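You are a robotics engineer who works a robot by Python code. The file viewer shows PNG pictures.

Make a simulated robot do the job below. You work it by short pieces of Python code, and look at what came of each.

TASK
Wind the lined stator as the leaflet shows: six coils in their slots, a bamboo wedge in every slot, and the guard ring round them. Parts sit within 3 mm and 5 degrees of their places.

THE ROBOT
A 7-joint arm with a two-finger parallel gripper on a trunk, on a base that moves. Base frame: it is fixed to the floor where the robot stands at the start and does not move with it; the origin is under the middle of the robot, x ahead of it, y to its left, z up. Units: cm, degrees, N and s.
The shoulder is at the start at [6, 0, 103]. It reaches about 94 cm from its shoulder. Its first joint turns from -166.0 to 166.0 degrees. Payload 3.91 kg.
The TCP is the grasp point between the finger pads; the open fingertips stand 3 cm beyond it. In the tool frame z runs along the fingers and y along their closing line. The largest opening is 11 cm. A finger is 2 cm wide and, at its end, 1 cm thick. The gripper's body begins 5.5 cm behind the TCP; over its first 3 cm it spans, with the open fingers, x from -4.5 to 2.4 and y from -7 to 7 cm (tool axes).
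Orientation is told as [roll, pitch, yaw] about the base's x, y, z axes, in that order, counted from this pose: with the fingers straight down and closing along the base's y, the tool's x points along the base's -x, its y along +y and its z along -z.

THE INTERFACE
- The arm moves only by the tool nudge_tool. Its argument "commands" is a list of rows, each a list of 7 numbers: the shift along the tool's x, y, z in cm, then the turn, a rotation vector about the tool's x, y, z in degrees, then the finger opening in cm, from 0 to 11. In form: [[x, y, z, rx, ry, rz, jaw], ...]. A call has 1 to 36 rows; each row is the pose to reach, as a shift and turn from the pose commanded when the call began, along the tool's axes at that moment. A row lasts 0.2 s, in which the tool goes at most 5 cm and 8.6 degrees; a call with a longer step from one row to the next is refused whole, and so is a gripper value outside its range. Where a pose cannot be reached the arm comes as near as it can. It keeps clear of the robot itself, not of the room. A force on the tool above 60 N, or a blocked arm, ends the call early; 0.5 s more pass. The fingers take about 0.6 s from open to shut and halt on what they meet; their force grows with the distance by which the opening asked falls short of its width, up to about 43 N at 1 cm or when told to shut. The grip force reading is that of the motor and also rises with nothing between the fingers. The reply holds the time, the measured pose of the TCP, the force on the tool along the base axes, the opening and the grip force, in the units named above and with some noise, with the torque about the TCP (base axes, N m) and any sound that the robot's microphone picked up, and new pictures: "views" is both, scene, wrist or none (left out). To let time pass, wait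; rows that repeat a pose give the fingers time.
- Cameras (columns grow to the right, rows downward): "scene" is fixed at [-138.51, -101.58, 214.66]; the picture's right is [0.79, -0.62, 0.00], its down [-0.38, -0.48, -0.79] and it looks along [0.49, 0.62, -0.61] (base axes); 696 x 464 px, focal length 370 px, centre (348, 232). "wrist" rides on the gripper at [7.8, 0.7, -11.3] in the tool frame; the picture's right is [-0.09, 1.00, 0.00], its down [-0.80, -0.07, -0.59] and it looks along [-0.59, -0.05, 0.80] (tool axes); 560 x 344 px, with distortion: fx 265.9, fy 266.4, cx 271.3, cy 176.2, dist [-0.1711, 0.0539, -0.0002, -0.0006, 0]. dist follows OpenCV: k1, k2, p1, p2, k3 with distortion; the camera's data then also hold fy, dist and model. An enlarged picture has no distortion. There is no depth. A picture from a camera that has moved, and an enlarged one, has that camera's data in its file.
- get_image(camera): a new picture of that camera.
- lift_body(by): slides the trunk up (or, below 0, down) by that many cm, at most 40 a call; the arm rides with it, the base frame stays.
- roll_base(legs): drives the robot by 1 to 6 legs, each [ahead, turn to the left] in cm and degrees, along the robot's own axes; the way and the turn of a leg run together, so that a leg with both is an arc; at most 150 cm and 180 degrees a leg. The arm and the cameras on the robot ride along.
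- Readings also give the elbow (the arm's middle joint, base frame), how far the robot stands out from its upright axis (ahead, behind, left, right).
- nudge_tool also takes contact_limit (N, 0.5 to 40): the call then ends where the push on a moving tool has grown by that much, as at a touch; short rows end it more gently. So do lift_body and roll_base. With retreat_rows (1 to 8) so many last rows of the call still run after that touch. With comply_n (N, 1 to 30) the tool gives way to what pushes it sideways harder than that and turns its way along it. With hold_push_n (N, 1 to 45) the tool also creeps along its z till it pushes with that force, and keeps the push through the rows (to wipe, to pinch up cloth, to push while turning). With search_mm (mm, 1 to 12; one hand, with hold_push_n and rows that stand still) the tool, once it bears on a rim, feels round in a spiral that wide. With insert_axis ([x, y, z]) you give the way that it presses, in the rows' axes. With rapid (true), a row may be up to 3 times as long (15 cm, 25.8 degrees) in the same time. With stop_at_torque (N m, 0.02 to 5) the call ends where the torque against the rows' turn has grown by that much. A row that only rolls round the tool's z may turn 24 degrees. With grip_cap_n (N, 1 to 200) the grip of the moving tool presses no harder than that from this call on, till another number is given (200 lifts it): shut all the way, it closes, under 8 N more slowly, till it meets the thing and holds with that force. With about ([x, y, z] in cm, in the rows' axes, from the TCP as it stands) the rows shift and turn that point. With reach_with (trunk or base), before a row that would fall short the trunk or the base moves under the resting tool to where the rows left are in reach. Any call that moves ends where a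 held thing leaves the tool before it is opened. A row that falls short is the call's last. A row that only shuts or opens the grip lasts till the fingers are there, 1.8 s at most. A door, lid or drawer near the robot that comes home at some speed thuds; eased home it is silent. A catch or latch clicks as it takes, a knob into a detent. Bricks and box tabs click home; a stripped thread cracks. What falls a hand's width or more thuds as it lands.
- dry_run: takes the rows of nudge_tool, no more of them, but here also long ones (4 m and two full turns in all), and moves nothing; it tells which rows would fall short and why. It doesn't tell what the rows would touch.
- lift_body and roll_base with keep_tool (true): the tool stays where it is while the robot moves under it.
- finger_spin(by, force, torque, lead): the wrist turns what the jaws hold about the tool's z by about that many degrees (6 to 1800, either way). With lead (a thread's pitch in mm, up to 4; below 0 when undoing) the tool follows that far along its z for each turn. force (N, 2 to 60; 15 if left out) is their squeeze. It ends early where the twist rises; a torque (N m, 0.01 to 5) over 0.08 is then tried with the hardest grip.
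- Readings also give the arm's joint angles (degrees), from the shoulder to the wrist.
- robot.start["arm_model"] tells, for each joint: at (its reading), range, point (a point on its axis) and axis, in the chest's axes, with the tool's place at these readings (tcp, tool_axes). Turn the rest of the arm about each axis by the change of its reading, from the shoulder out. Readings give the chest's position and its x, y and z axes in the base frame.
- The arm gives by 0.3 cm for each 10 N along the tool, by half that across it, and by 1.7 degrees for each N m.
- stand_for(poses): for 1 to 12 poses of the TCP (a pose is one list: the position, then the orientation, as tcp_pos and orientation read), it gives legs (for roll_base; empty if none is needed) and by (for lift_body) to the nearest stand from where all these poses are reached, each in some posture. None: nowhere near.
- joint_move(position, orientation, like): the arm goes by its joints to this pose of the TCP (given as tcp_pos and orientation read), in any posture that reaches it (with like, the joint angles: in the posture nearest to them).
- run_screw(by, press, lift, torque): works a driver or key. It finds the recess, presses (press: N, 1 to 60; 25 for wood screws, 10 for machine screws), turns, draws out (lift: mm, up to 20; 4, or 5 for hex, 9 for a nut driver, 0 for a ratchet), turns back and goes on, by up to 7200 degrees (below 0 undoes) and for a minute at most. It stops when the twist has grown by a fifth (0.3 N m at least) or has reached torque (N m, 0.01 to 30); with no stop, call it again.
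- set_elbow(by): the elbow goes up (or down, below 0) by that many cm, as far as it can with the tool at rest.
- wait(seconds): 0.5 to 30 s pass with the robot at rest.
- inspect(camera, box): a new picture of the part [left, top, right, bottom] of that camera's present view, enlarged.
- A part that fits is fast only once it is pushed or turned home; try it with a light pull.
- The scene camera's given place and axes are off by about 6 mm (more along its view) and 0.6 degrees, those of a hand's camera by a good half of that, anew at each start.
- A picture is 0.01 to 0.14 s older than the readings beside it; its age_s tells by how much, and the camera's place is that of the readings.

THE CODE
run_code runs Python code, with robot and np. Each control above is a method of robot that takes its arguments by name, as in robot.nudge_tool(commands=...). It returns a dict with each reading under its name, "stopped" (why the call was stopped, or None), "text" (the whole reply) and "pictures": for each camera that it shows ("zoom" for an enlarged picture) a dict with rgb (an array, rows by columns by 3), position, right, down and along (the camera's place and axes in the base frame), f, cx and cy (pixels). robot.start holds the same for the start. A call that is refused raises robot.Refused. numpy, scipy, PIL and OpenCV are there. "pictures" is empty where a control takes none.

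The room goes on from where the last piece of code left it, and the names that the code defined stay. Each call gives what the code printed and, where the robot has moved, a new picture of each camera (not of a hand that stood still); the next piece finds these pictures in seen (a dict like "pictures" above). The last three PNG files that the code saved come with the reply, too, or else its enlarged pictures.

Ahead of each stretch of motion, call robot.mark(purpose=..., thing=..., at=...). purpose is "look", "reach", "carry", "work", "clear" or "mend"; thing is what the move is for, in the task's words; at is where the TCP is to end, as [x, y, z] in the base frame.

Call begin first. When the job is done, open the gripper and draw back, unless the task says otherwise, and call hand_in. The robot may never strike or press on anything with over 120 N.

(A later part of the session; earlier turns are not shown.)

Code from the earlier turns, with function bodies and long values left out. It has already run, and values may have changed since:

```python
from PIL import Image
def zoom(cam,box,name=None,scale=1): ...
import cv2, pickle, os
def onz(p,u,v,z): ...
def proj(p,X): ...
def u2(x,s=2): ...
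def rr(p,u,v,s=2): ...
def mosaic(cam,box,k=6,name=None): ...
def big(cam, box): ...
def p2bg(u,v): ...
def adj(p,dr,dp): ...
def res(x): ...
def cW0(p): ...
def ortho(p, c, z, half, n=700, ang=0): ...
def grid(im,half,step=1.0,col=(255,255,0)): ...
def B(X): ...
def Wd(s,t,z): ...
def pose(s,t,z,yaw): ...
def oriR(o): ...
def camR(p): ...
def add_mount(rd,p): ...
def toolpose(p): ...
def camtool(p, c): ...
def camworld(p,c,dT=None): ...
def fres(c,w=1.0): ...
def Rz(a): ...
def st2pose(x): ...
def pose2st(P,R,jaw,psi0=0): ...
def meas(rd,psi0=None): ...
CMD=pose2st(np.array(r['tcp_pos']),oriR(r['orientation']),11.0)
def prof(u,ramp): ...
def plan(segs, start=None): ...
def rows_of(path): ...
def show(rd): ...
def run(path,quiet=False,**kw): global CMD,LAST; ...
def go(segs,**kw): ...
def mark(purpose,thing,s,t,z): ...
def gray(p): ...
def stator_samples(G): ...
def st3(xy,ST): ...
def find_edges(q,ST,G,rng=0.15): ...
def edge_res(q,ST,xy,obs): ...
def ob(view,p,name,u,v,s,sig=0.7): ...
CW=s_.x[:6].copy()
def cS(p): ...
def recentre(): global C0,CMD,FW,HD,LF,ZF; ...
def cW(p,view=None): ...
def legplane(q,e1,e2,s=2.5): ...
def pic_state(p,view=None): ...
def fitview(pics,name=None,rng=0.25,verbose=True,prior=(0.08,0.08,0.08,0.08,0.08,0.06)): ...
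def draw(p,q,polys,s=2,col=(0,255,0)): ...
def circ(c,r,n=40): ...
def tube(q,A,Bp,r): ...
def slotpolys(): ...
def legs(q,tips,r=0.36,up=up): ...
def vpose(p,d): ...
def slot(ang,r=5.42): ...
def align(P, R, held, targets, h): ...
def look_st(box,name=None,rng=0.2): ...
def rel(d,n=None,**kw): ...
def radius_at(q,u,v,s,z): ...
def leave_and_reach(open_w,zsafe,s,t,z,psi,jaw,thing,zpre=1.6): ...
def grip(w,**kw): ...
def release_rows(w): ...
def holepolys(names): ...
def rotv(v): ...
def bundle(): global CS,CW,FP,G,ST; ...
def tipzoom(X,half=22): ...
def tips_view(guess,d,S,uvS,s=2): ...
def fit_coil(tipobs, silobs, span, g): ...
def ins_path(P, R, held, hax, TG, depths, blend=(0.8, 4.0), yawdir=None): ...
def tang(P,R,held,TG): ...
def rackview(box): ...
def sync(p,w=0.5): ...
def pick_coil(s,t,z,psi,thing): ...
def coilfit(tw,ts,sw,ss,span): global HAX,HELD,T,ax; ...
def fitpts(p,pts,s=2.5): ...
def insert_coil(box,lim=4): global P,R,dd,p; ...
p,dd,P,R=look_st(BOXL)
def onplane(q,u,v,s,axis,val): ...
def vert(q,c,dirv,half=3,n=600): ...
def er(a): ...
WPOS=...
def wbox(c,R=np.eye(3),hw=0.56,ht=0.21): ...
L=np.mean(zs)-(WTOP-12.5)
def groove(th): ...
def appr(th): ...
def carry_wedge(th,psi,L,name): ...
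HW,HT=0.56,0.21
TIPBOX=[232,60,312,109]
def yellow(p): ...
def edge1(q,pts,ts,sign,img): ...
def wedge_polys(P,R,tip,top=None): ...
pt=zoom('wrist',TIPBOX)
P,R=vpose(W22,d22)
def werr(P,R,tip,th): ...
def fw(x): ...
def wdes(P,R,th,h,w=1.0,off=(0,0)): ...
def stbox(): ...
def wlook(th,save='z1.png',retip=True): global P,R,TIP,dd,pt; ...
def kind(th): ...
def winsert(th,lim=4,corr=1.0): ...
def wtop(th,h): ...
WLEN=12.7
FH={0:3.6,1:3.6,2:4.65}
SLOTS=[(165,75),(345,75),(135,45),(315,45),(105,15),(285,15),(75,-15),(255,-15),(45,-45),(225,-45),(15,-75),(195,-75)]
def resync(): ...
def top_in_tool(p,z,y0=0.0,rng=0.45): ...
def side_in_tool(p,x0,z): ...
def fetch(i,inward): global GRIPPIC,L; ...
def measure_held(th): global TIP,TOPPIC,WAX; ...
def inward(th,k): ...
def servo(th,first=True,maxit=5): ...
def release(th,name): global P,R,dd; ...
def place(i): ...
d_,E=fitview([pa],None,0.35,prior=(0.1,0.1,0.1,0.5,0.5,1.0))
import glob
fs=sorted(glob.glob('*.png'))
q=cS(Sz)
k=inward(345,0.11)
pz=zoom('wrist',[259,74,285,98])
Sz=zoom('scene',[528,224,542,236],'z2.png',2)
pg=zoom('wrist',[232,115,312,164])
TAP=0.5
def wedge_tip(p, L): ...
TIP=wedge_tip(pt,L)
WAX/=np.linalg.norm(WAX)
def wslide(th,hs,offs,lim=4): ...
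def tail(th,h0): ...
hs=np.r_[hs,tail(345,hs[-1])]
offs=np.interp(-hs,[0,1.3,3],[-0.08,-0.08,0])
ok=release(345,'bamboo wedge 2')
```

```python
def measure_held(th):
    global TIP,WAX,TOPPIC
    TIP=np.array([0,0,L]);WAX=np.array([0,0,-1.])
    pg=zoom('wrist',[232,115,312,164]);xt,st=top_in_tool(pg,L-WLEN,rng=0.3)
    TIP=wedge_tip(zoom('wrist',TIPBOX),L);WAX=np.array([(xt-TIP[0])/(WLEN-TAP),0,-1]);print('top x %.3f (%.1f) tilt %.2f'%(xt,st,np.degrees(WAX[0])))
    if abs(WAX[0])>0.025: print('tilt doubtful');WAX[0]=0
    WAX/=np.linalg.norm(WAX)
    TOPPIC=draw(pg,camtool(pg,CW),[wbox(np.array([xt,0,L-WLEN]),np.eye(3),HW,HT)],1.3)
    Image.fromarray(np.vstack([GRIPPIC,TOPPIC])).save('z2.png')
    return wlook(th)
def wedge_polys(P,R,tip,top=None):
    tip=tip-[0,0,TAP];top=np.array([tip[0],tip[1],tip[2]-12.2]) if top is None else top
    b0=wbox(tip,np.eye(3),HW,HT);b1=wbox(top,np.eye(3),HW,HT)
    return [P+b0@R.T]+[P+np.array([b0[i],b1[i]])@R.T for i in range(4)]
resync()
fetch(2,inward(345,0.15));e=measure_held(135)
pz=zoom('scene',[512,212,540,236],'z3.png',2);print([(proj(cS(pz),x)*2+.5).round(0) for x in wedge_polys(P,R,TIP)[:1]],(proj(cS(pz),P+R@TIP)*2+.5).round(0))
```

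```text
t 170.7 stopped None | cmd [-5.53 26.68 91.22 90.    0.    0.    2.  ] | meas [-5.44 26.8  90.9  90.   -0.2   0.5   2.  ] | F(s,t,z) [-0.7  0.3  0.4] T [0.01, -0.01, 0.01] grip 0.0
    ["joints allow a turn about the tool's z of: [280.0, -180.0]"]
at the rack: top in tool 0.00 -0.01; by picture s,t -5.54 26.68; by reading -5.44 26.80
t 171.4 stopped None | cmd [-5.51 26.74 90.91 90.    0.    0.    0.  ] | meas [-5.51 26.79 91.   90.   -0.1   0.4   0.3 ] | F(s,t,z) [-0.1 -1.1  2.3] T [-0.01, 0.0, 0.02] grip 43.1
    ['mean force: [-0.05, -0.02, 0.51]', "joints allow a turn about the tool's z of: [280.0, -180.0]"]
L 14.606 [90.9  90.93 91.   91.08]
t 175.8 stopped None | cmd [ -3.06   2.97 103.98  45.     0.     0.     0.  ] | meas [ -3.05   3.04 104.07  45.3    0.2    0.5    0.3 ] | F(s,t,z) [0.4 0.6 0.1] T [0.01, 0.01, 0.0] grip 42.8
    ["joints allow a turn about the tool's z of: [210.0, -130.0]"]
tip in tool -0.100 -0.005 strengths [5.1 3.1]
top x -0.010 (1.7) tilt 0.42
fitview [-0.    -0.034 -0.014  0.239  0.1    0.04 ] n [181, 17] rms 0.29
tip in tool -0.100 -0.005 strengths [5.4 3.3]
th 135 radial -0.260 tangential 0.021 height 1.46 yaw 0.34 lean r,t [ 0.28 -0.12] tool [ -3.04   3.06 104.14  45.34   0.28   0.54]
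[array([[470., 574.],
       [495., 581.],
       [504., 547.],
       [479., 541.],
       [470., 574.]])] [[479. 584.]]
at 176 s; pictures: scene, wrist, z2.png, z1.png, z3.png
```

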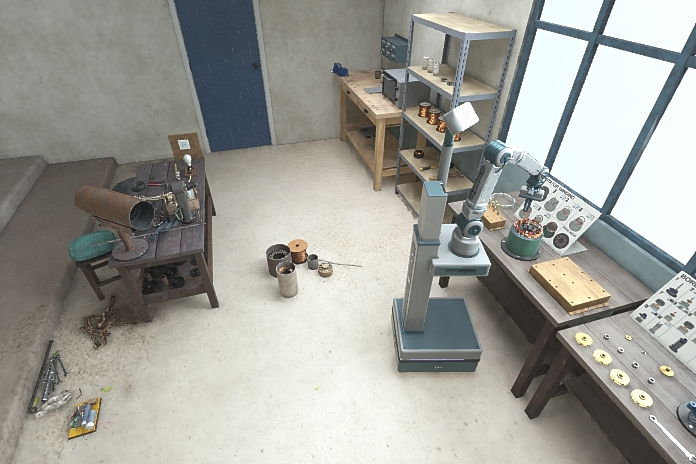

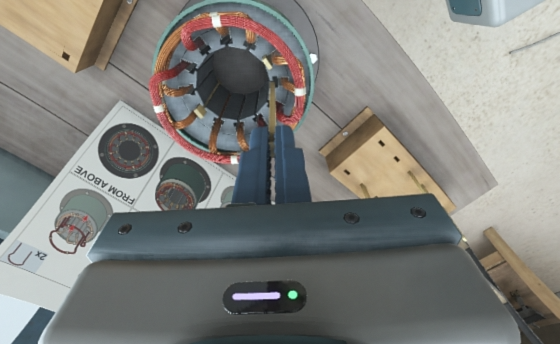

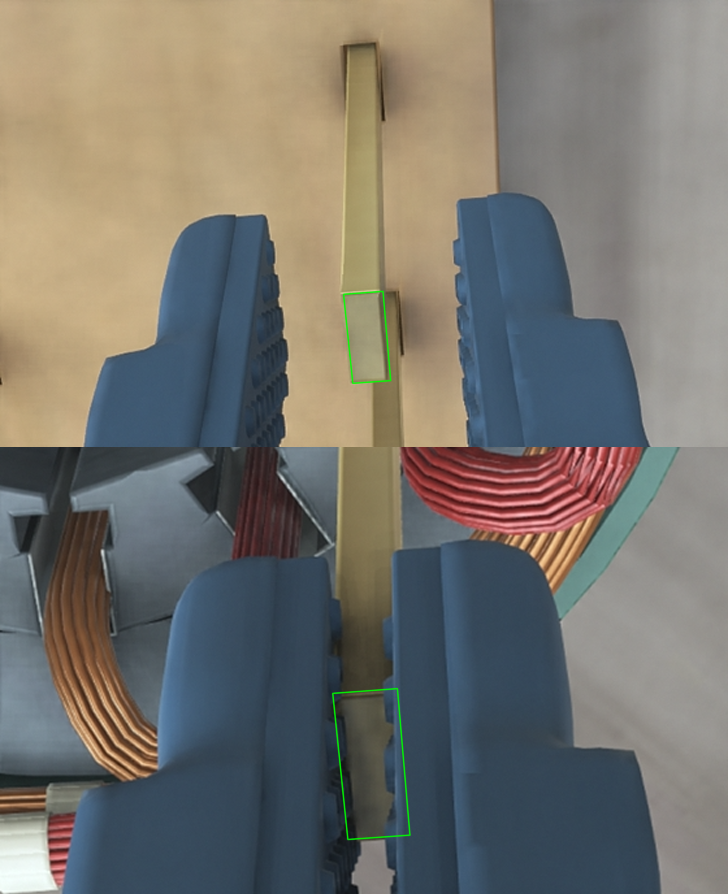

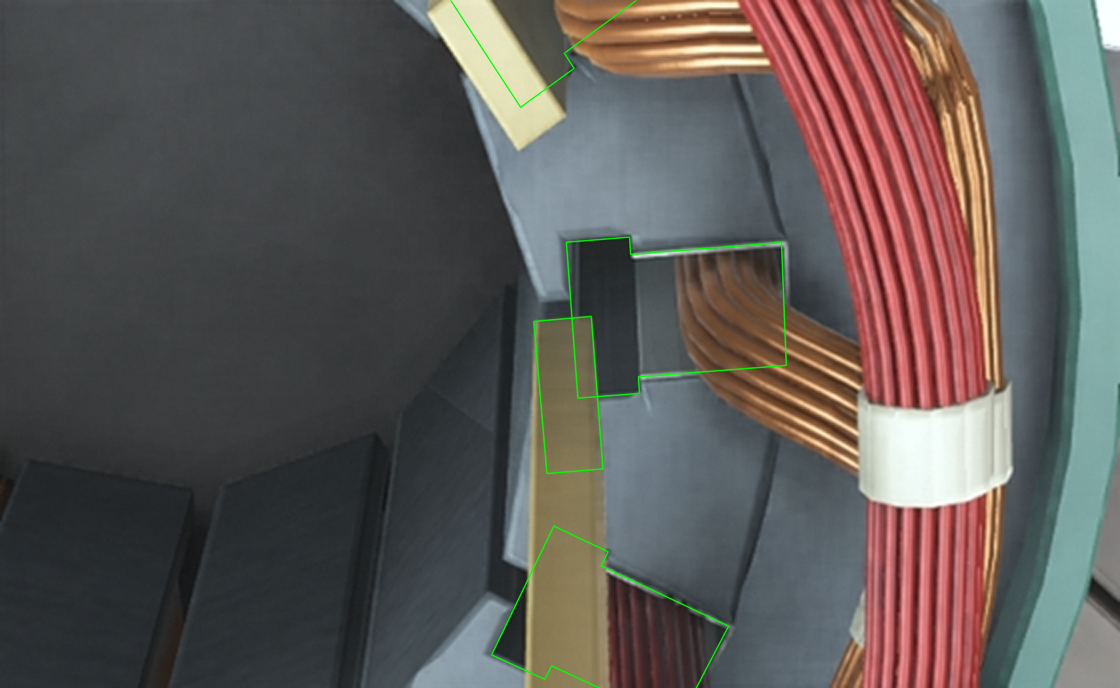

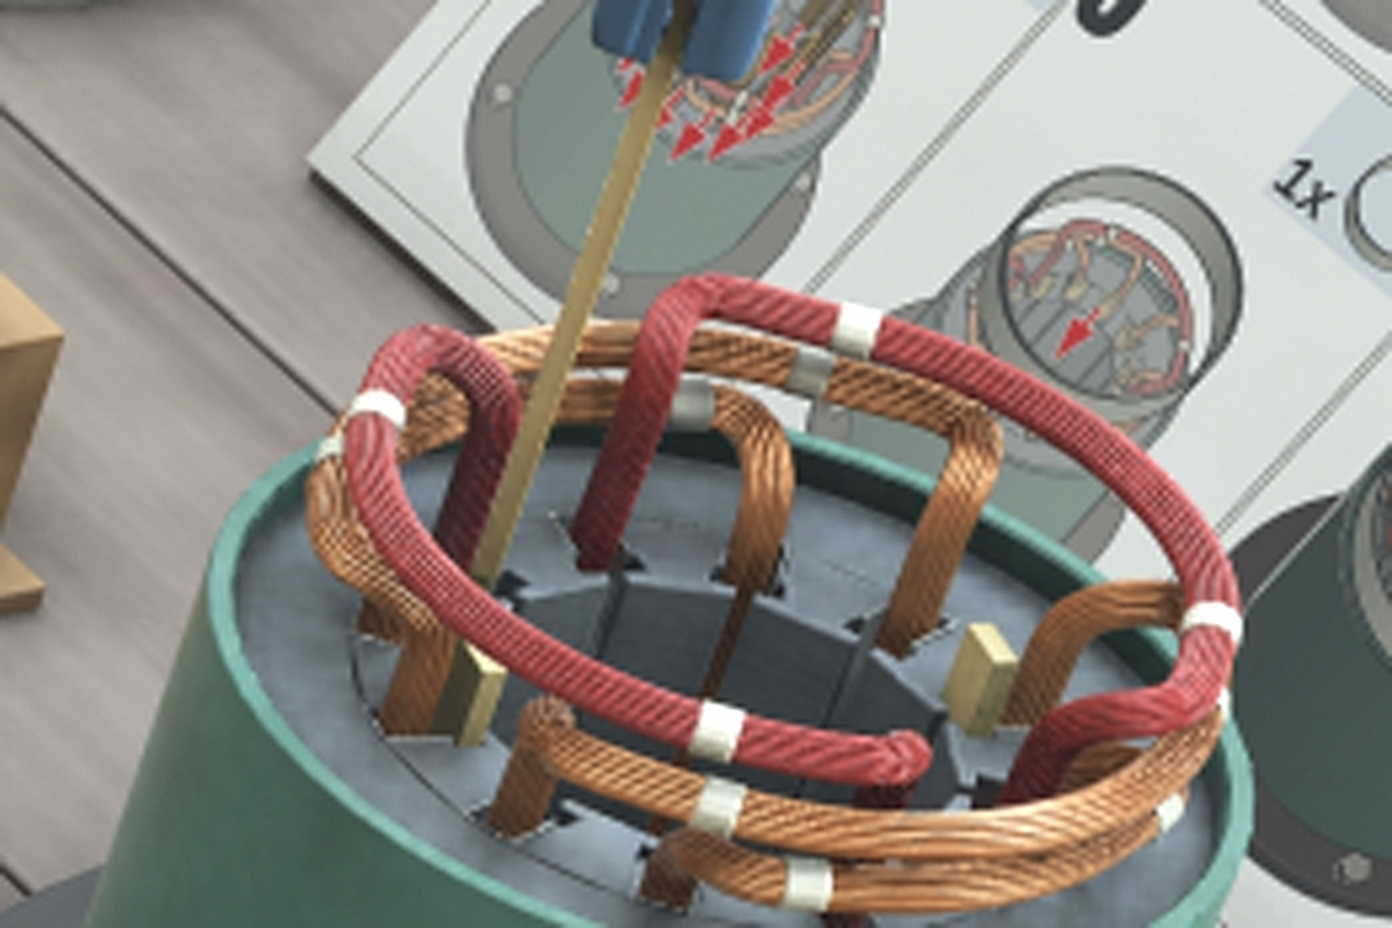

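```python
def servo(th,first=True,maxit=4):
    if first:
        rd=go([rel(wdes(P,R,th,0.3,1.0,(0.06,0)),4)],quiet=True);assert not rd['stopped']
    for it in range(maxit+1):
        e=wlook(th)
        if -0.01<=e[0]<=0.16 and abs(e[1])<=0.09 and e[2]<0.55 and abs(e[3])<1.2: return True
        if it==maxit or abs(e[0])>0.45 or abs(e[1])>0.45: return False
        d=wdes(P,R,th,min(e[2],max(0.16,e[2]-0.2)),0,(0.06 if not 0.02<e[0]<0.12 else e[0],0));d[:2]*=0.8
        if abs(e[3])<0.7: d[3]=0
        rd=go([rel(d,1)],quiet=True)
def winsert(th,lim=4):
    e=werr(P,R,TIP,th)
    hs=np.r_[[h for h in(0.25,0.05) if h<e[2]-0.08],-0.12,-0.22,-0.32,-0.48,-0.8,-1.25];hs=np.r_[hs,tail(th,hs[-1])]
    r0=np.clip(e[0],0.04,0.12)
    offs=np.interp(-hs,[0.12,0.32,1.3,3],[r0,-0.08,-0.08,0])
    return wslide(th,hs,offs,lim)
ok=place(2);print(ok)
```

```text
fitview [ 0.011 -0.02  -0.035  0.098  0.042  0.031] n [175, 11] rms 0.27
tip in tool -0.100 -0.005 strengths [4.4 2.8]
th 135 radial 0.027 tangential 0.000 height 0.31 yaw -0.18 lean r,t [-0.    0.41] tool [ -3.27   3.13 102.99  44.82  -0.01   0.01]
t 181.6 stopped None | cmd [-3.15  3.19 94.56 44.84 -0.27  0.29  0.  ] | meas [-3.13  3.17 94.69 44.7  -0.2   0.7   0.3 ] | F(s,t,z) [1.1 0.8 0.5] T [0.05, -0.05, 0.01] grip 43.4
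    ["joints allow a turn about the tool's z of: [220.0, -200.0]"]
fitview [ 0.017 -0.015  0.009  0.119  0.208 -0.003] n [134, 9] rms 0.35
th 135 radial -0.005 tangential 0.045 height -7.84 yaw -0.15 lean r,t [-0.16 -0.27] tool [-3.13  3.17 94.85 44.85 -0.16  0.69]
t 182.1 stopped None | cmd [-3.05  3.09 94.77 44.77 -0.27  0.29  0.8 ] | meas [-3.01  3.15 94.67 44.7  -0.2   0.6   0.78] | F(s,t,z) [ 0.5 -0.7  0.1] T [0.0, -0.02, 0.04] grip 0.1
    ["joints allow a turn about the tool's z of: [220.0, -200.0]"]
fitview [ 0.012 -0.013 -0.023  0.229  0.031 -0.022] n [140] rms 0.34
True
at 182 s; pictures: scene, wrist, z1.png, z3.png
```

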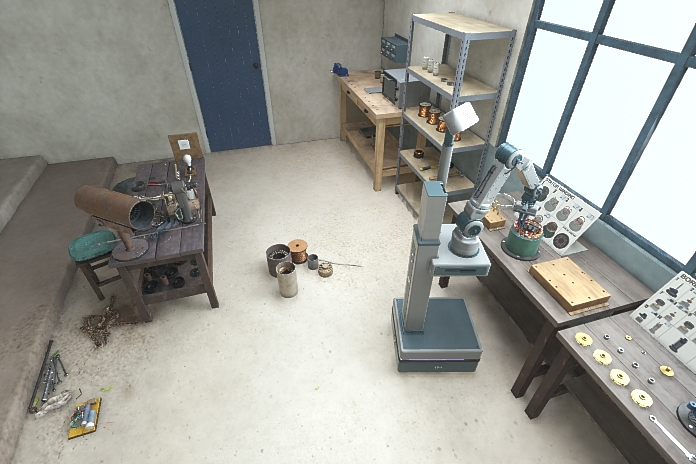

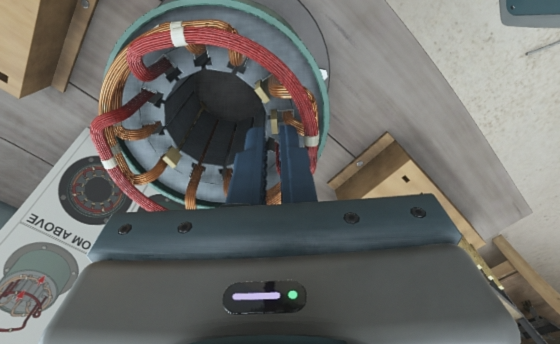

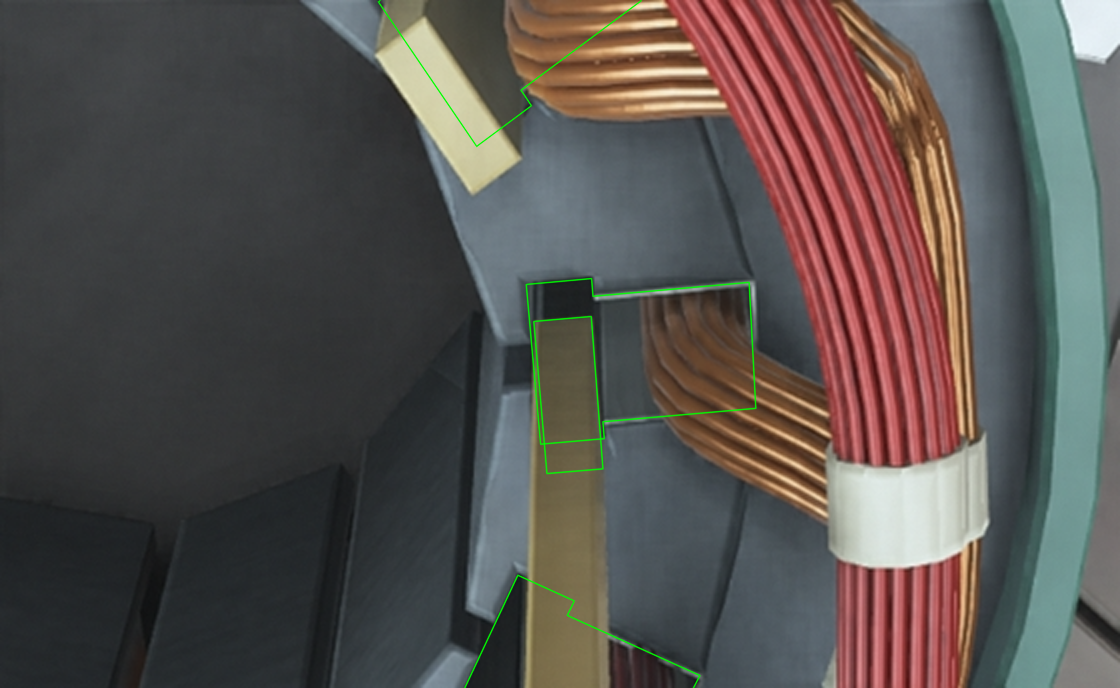

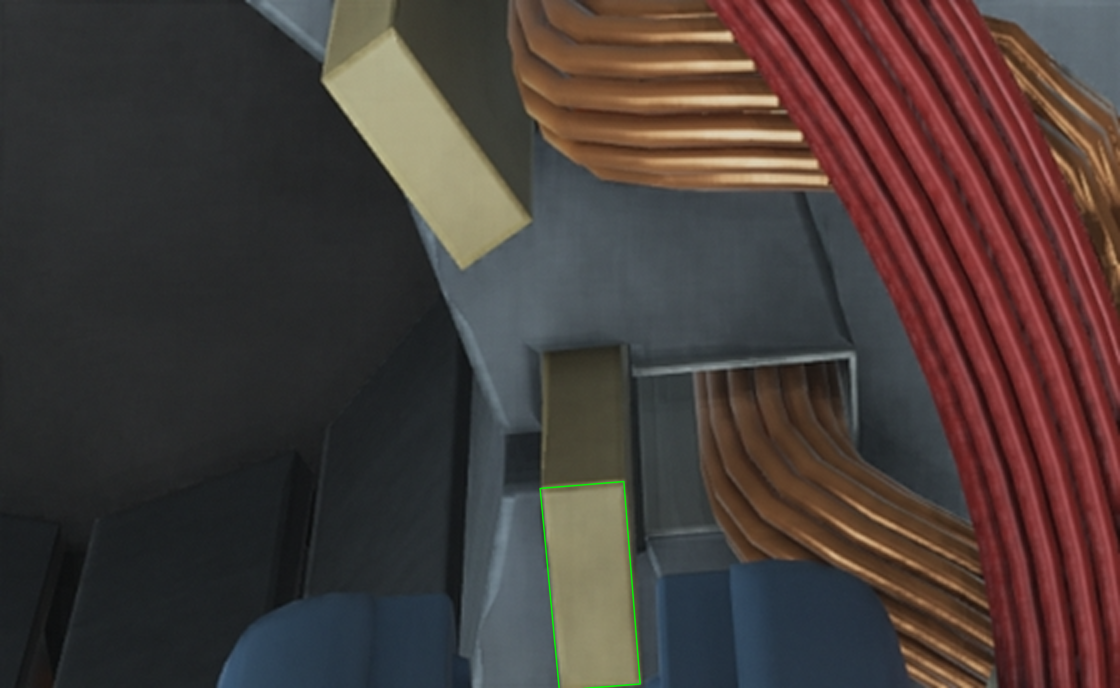

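```python
import inspect as _I
print(WPOS,FH)
i=3
resync(); fetch(i, inward(SLOTS[i-1][0],0.15)); e=measure_held(SLOTS[i][0]); print(e)
```

```text
{'w6': (-5.53, 22.48), 'w12': (1.48, 22.48), 'w5': (-5.53, 26.68), 'w11': (1.48, 26.68), 'w4': (-5.53, 30.880000000000003), 'w10': (1.48, 30.880000000000003), 'w3': (-5.53, 35.08), 'w9': (1.48, 35.08), 'w2': (-5.53, 39.28), 'w8': (1.48, 39.28), 'w1': (-5.53, 43.480000000000004), 'w7': (1.48, 43.480000000000004)} {0: 3.6, 1: 3.6, 2: 4.65}
t 186.0 stopped None | cmd [ 1.48 26.68 91.22 90.    0.    0.    2.  ] | meas [ 1.55 26.82 90.87 90.   -0.3   0.3   1.96] | F(s,t,z) [-0.2  0.9 -0.4] T [-0.01, 0.01, 0.01] grip 0.0
    ["joints allow a turn about the tool's z of: [280.0, -170.0]"]
at the rack: top in tool 0.04 -0.04; by picture s,t 1.44 26.71; by reading 1.55 26.82
t 186.6 stopped None | cmd [ 1.47 26.77 90.92 90.    0.    0.    0.  ] | meas [ 1.57 26.83 90.87 90.   -0.3   0.3   0.26] | F(s,t,z) [0.1 0.  0.2] T [-0.02, -0.02, -0.01] grip 42.5
    ['mean force: [0.07, 0.19, -0.09]', "joints allow a turn about the tool's z of: [280.0, -170.0]"]
L 14.552 [90.87 90.97 90.87 90.97]
t 191.5 stopped None | cmd [  3.06  -2.97 103.93  45.     0.     0.     0.  ] | meas [  3.08  -3.03 104.15  45.     0.3    0.1    0.26] | F(s,t,z) [ 1.  -0.4 -0.2] T [0.03, 0.02, 0.03] grip 43.0
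    ["joints allow a turn about the tool's z of: [220.0, -130.0]"]
tip in tool -0.325 -0.010 strengths [3.6 2.1]
top x 0.025 (2.6) tilt 1.64
tilt doubtful
fitview [ 0.004 -0.019  0.043  0.187  0.112 -0.056] n [186, 12] rms 0.35
tip in tool -0.325 -0.010 strengths [3.5 2. ]
th 315 radial -0.229 tangential 0.242 height 1.63 yaw 0.11 lean r,t [-0.36  0.31] tool [  2.95  -2.95 104.26  45.1    0.36   0.31]
[-0.229  0.242  1.628  0.106]
at 192 s; pictures: scene, wrist, z2.png, z1.png
```

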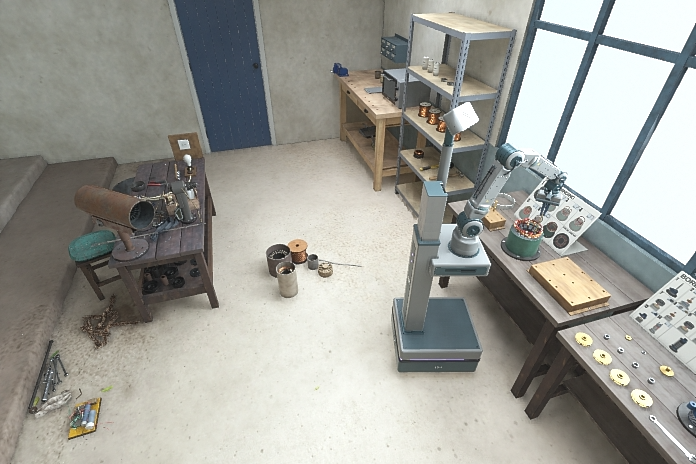

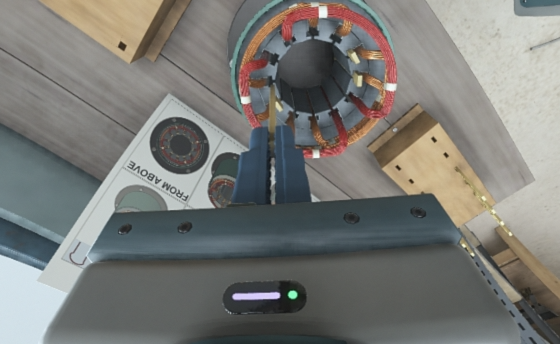

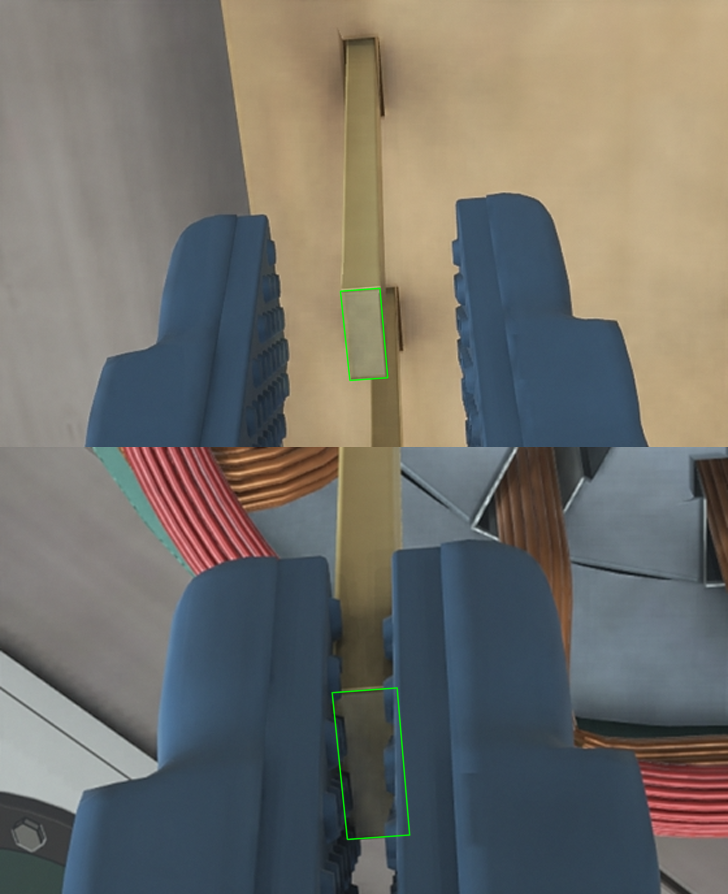

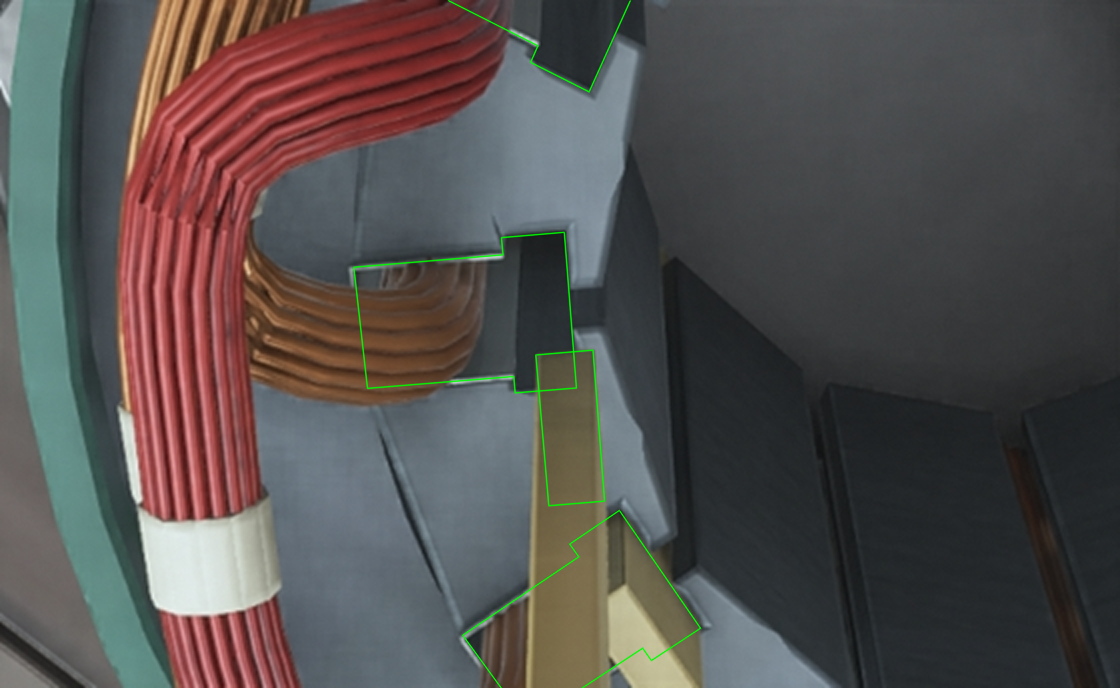

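```python
WAX=np.array([(0.025-TIP[0])/(WLEN-TAP),0,-1]);WAX/=np.linalg.norm(WAX)
ok=place(i); print(ok)
```

```text
fitview [ 0.028 -0.024  0.022  0.147  0.093  0.048] n [187, 11] rms 0.35
tip in tool -0.320 -0.005 strengths [2.7 2.1]
th 315 radial 0.097 tangential 0.040 height 0.40 yaw 0.16 lean r,t [ 0.07 -0.02] tool [  3.35  -3.17 103.03  45.16  -0.07   1.63]
t 197.6 stopped None | cmd [ 3.29 -3.11 94.3  44.74 -0.29  1.35  0.  ] | meas [ 3.29 -3.22 94.54 44.59 -0.3   1.4   0.26] | F(s,t,z) [-1.3  1.4  0.5] T [0.06, 0.05, -0.04] grip 43.3
    ["joints allow a turn about the tool's z of: [280.0, -180.0]"]
fitview [ 0.02  -0.026  0.051  0.246  0.1    0.081] n [152, 6] rms 0.37
th 315 radial -0.007 tangential -0.068 height -7.99 yaw -0.37 lean r,t [ 0.28 -0.15] tool [ 3.22 -3.23 94.64 44.63 -0.28  1.49]
t 198.5 stopped None | cmd [ 3.17 -3.14 94.59 44.61 -0.29  1.35  0.8 ] | meas [ 3.34 -3.23 94.72 44.59 -0.3   1.6   0.77] | F(s,t,z) [-0.2  0.  -0.1] T [0.0, -0.02, 0.01] grip 0.0
    ["joints allow a turn about the tool's z of: [280.0, -180.0]"]
fitview [ 0.007 -0.019  0.055  0.013  0.108  0.018] n [130] rms 0.36
True
at 199 s; pictures: scene, wrist, z1.png, z3.png
```

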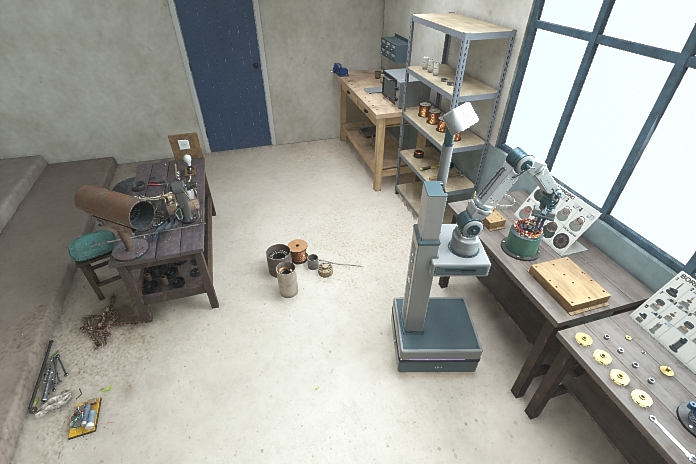

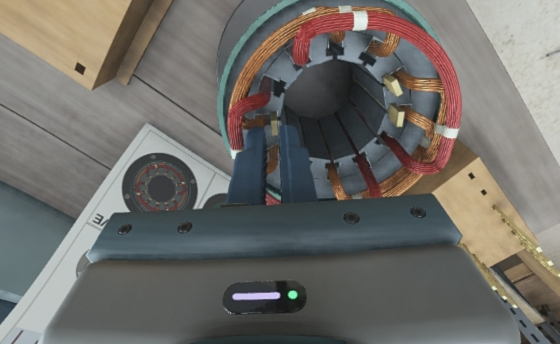

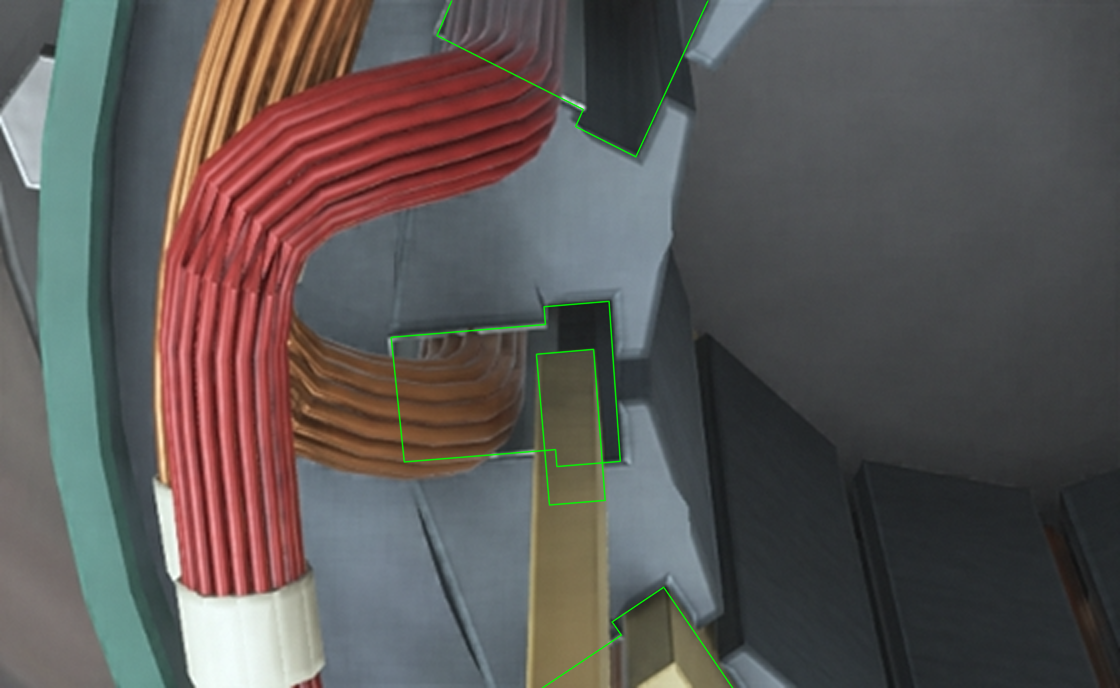

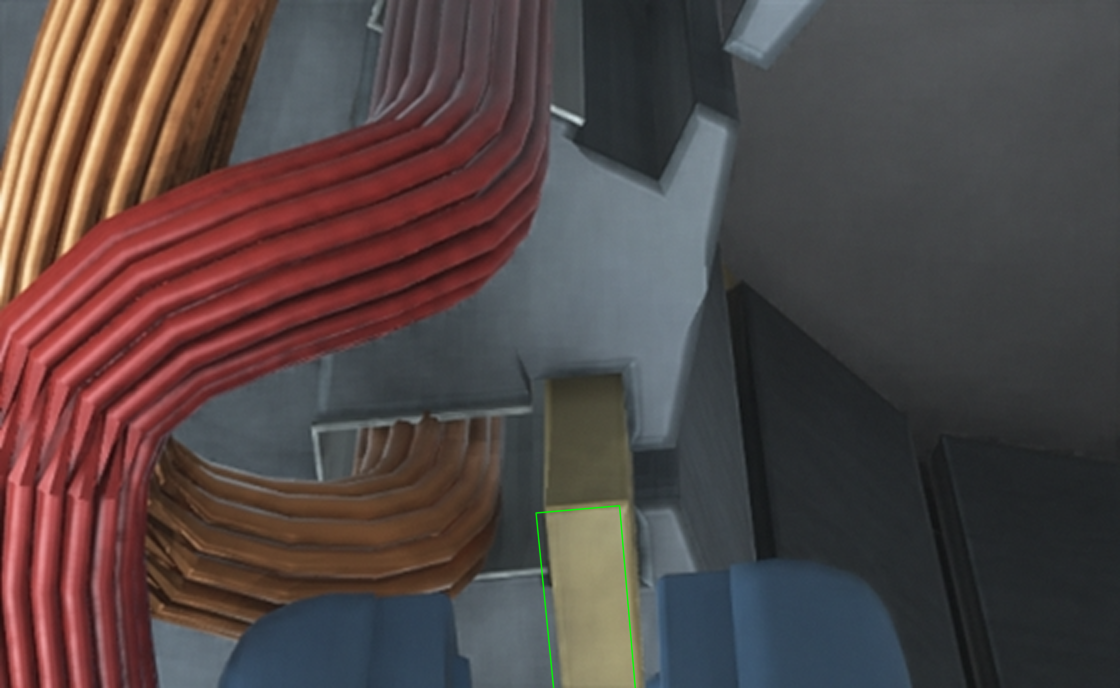

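```python
def measure_held(th):
    global TIP,WAX,TOPPIC
    TIP=np.array([0,0,L]);WAX=np.array([0,0,-1.])
    pg=zoom('wrist',[232,115,312,164]);xt,st=top_in_tool(pg,L-WLEN,rng=0.3)
    TIP=wedge_tip(zoom('wrist',TIPBOX),L);WAX=np.array([(xt-TIP[0])/(WLEN-TAP),0,-1]);print('top x %.3f (%.1f) tilt %.2f'%(xt,st,np.degrees(WAX[0])))
    if abs(WAX[0])>0.04: print('tilt doubtful');WAX[0]=0
    WAX/=np.linalg.norm(WAX)
    TOPPIC=draw(pg,camtool(pg,CW),[wbox(np.array([xt,0,L-WLEN]),np.eye(3),HW,HT)],1.3)
    Image.fromarray(np.vstack([GRIPPIC,TOPPIC])).save('z2.png')
    return wlook(th)
i=4
resync(); fetch(i, inward(SLOTS[i-1][0],0.15)); e=measure_held(SLOTS[i][0]); print(e)
```

```text
t 202.9 stopped None | cmd [-5.53 30.88 91.22 90.    0.    0.    2.  ] | meas [-5.8  30.97 90.93 90.    0.2   0.2   2.01] | F(s,t,z) [-0.   0.3 -0.3] T [-0.01, 0.05, 0.03] grip 0.1
    ["joints allow a turn about the tool's z of: [270.0, -180.0]"]
at the rack: top in tool -0.06 -0.21; by picture s,t -5.75 30.82; by reading -5.80 30.97
t 204.1 stopped None | cmd [-5.53 30.88 90.94 90.    0.    0.    0.  ] | meas [-5.49 30.99 90.98 90.    0.2   0.2   0.28] | F(s,t,z) [0.2 0.7 0.3] T [-0.02, 0.03, 0.01] grip 42.9
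    ['mean force: [0.1, 0.09, -0.15]', "joints allow a turn about the tool's z of: [270.0, -180.0]"]
L 14.611 [90.93 90.94 90.99 90.98 91.06]
t 209.5 stopped None | cmd [ -1.12   4.09 103.99  15.     0.     0.     0.  ] | meas [ -1.     4.36 103.92  15.3   -0.     0.1    0.28] | F(s,t,z) [ 0.3 -0.1  0.5] T [0.01, -0.02, 0.0] grip 43.1
    ["joints allow a turn about the tool's z of: [180.0, -170.0]"]
tip in tool -0.065 -0.030 strengths [1.8 2.4]
top x -0.140 (1.6) tilt -0.35
fitview [ 0.013 -0.     0.012  0.124  0.073 -0.046] n [162, 9] rms 0.31
tip in tool -0.065 -0.025 strengths [1.8 2.4]
th 105 radial -0.166 tangential -0.210 height 1.40 yaw 0.26 lean r,t [ 0.21 -0.6 ] tool [ -0.94   4.31 104.09  15.26   0.21   0.25]
[-0.166 -0.21   1.399  0.256]
at 209 s; pictures: scene, wrist, z2.png, z1.png
```

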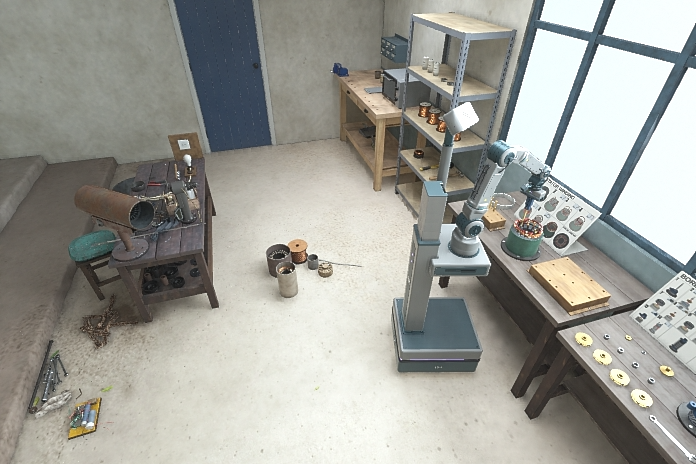

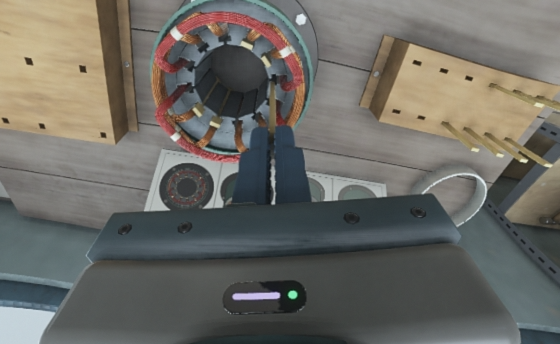

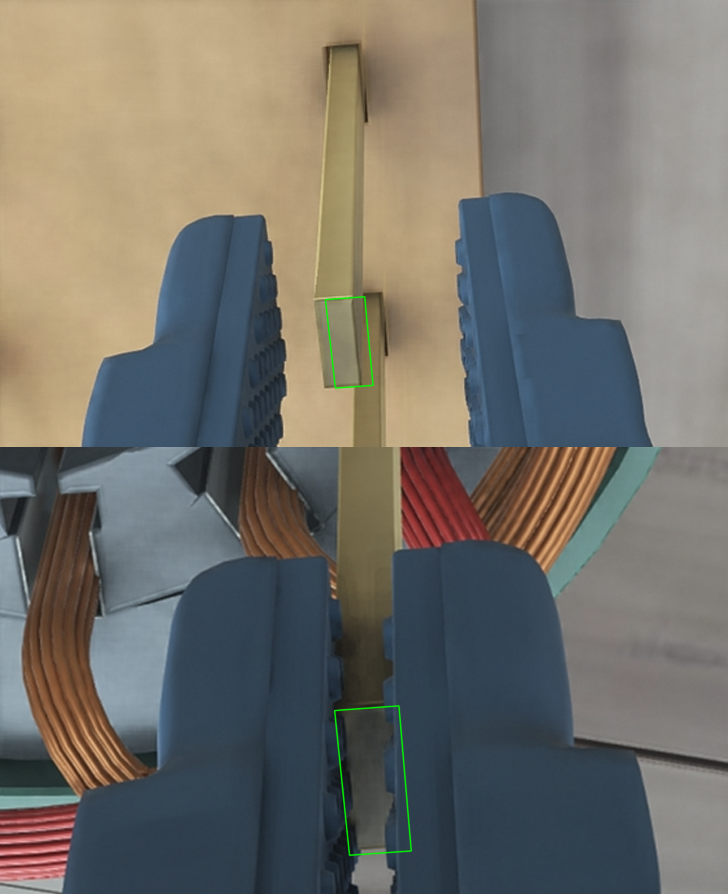

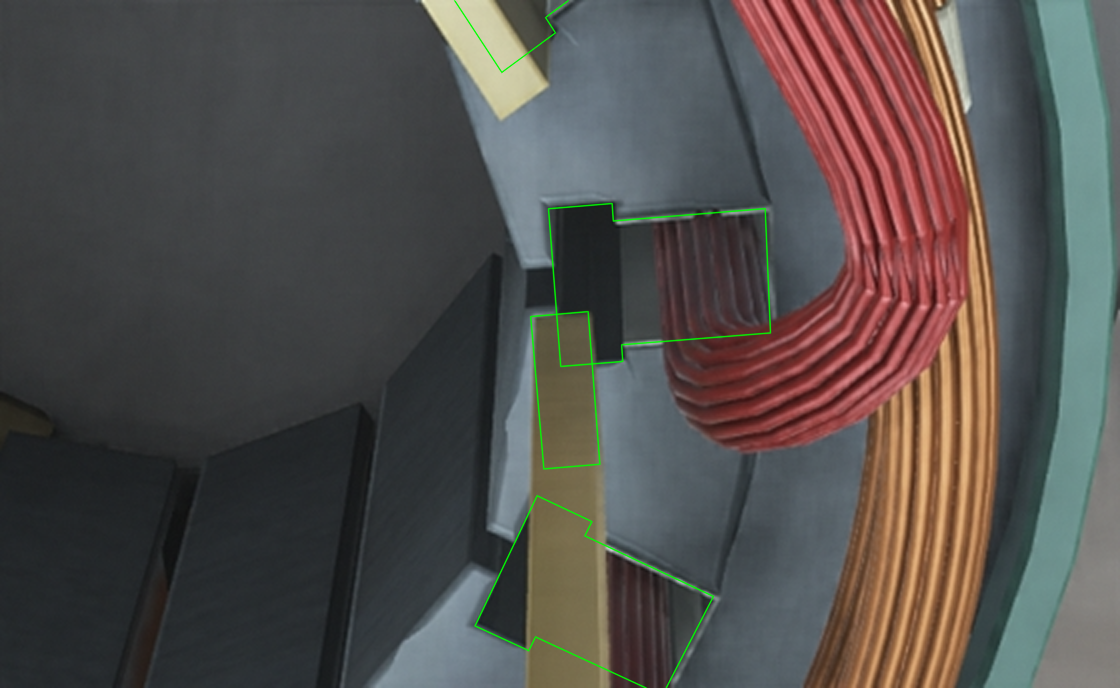

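```python
RV={}
RV['a']=dict(ring=zoom('wrist',[400,150,510,240],'z2.png',1),wide=zoom('wrist',[380,60,560,260]),full=robot.get_image(camera='wrist')['pictures']['wrist'],d=dd.copy())
ok=place(i); print(ok)
```

```text
fitview [-0.012 -0.006  0.013  0.105  0.091  0.037] n [145, 8] rms 0.31
tip in tool -0.070 -0.005 strengths [3.4 2.7]
th 105 radial 0.055 tangential -0.013 height 0.32 yaw 0.29 lean r,t [-0.    0.03] tool [ -1.33   4.36 103.01  15.29  -0.    -0.38]
t 214.8 stopped None | cmd [-1.51  4.11 95.65 14.45 -0.21 -0.57  0.  ] | meas [-1.4   4.31 95.76 14.7   0.3  -0.7   0.28] | F(s,t,z) [ 1.7  0.6 -0.1] T [0.05, -0.15, 0.0] grip 43.2
    ["joints allow a turn about the tool's z of: [190.0, -230.0]"]
fitview [ 0.008 -0.005  0.004  0.128  0.059 -0.001] n [93, 6] rms 0.32
th 105 radial -0.118 tangential 0.005 height -6.94 yaw -0.30 lean r,t [0.38 0.33] tool [-1.4   4.27 95.75 14.7   0.38 -0.68]
t 215.5 stopped None | cmd [-1.4   4.29 95.76 14.7  -0.21 -0.57  0.8 ] | meas [-1.39  4.3  95.8  14.7   0.1  -0.5   0.75] | F(s,t,z) [ 2.9 -1.   2.2] T [0.01, -0.07, -0.04] grip 0.1
    ['mean force: [1.18, -0.3, 1.49]', "joints allow a turn about the tool's z of: [190.0, -230.0]"]
fitview [ 0.015  0.001 -0.018  0.128 -0.032 -0.019] n [106] rms 0.34
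True
at 216 s; pictures: scene, wrist, z2.png, z1.png, z3.png
```

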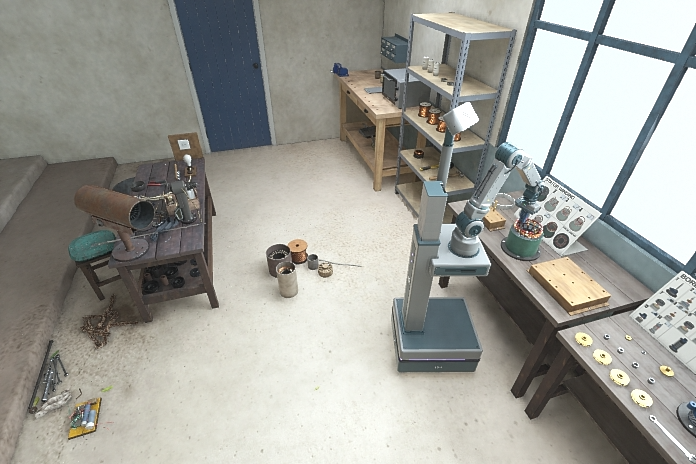

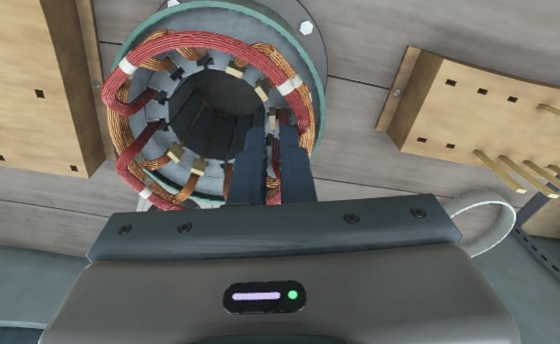

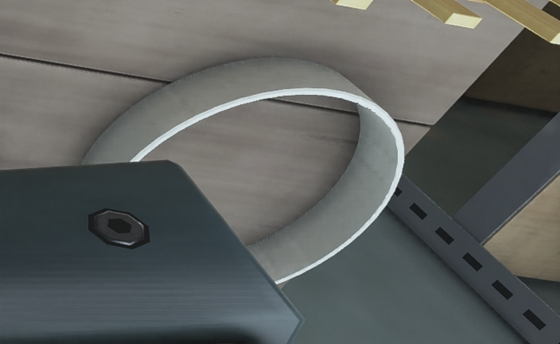

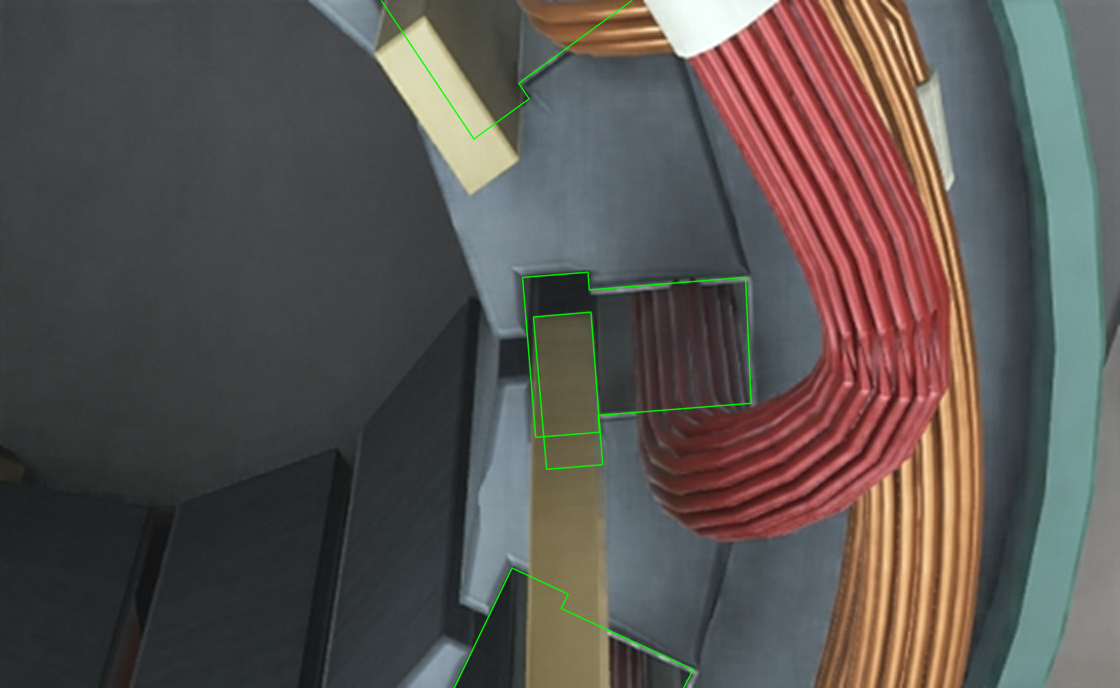

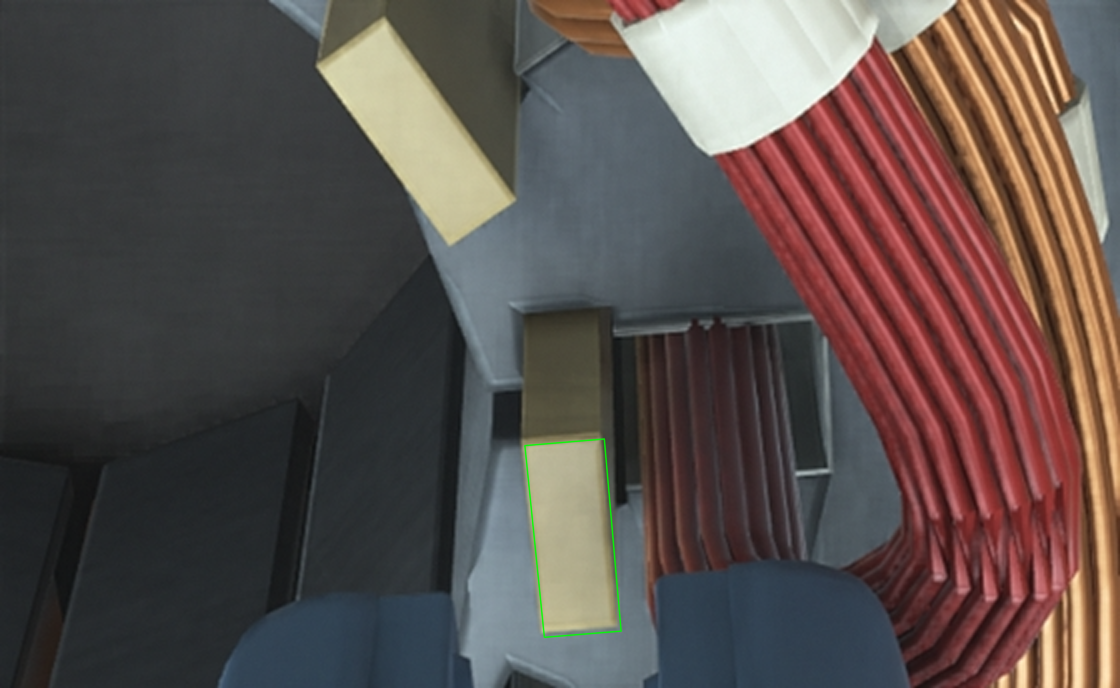

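```python
RV['b']=dict(ring=zoom('wrist',[430,175,540,275]),full=robot.get_image(camera='wrist')['pictures']['wrist'],d=dd.copy())
FH[2]=4.98
i=5
resync(); fetch(i, inward(SLOTS[i-1][0],0.15)); e=measure_held(SLOTS[i][0]); print(e)
```

```text
t 220.3 stopped None | cmd [ 1.48 30.88 91.22 90.    0.    0.    2.  ] | meas [ 1.67 30.88 91.   89.9  -0.2   0.5   1.98] | F(s,t,z) [0.  0.5 0.4] T [0.01, -0.01, 0.0] grip 0.1
    ["joints allow a turn about the tool's z of: [270.0, -170.0]"]
at the rack: top in tool -0.11 0.03; by picture s,t 1.51 30.77; by reading 1.67 30.88
t 220.9 stopped None | cmd [ 1.56 30.82 91.   89.9   0.    0.    0.  ] | meas [ 1.67 30.89 91.   89.9  -0.2   0.6   0.3 ] | F(s,t,z) [-0.7  0.7  0.4] T [0.0, -0.01, -0.02] grip 43.2
    ['mean force: [0.07, -0.17, 0.27]', "joints allow a turn about the tool's z of: [270.0, -170.0]"]
L 14.629 [91. 91. 91. 91.]
t 226.2 stopped None | cmd [  1.12  -4.09 104.01  15.     0.     0.     0.  ] | meas [  1.24  -4.1  104.18  15.3    0.5    0.4    0.3 ] | F(s,t,z) [ 1.7 -1.3  0.1] T [0.02, -0.01, -0.02] grip 43.3
    ["joints allow a turn about the tool's z of: [190.0, -160.0]"]
tip in tool -0.220 0.005 strengths [2.1 2.8]
top x -0.085 (1.6) tilt 0.63
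fitview [ 0.016 -0.019  0.     0.178  0.072  0.001] n [147, 14] rms 0.34
tip in tool -0.220 0.005 strengths [2.5 3.2]
th 285 radial -0.118 tangential 0.201 height 1.50 yaw 0.26 lean r,t [-0.45 -0.22] tool [  1.19  -4.1  104.2   15.26   0.45   0.41]
[-0.118  0.201  1.496  0.257]
at 226 s; pictures: scene, wrist, z2.png, z1.png
```

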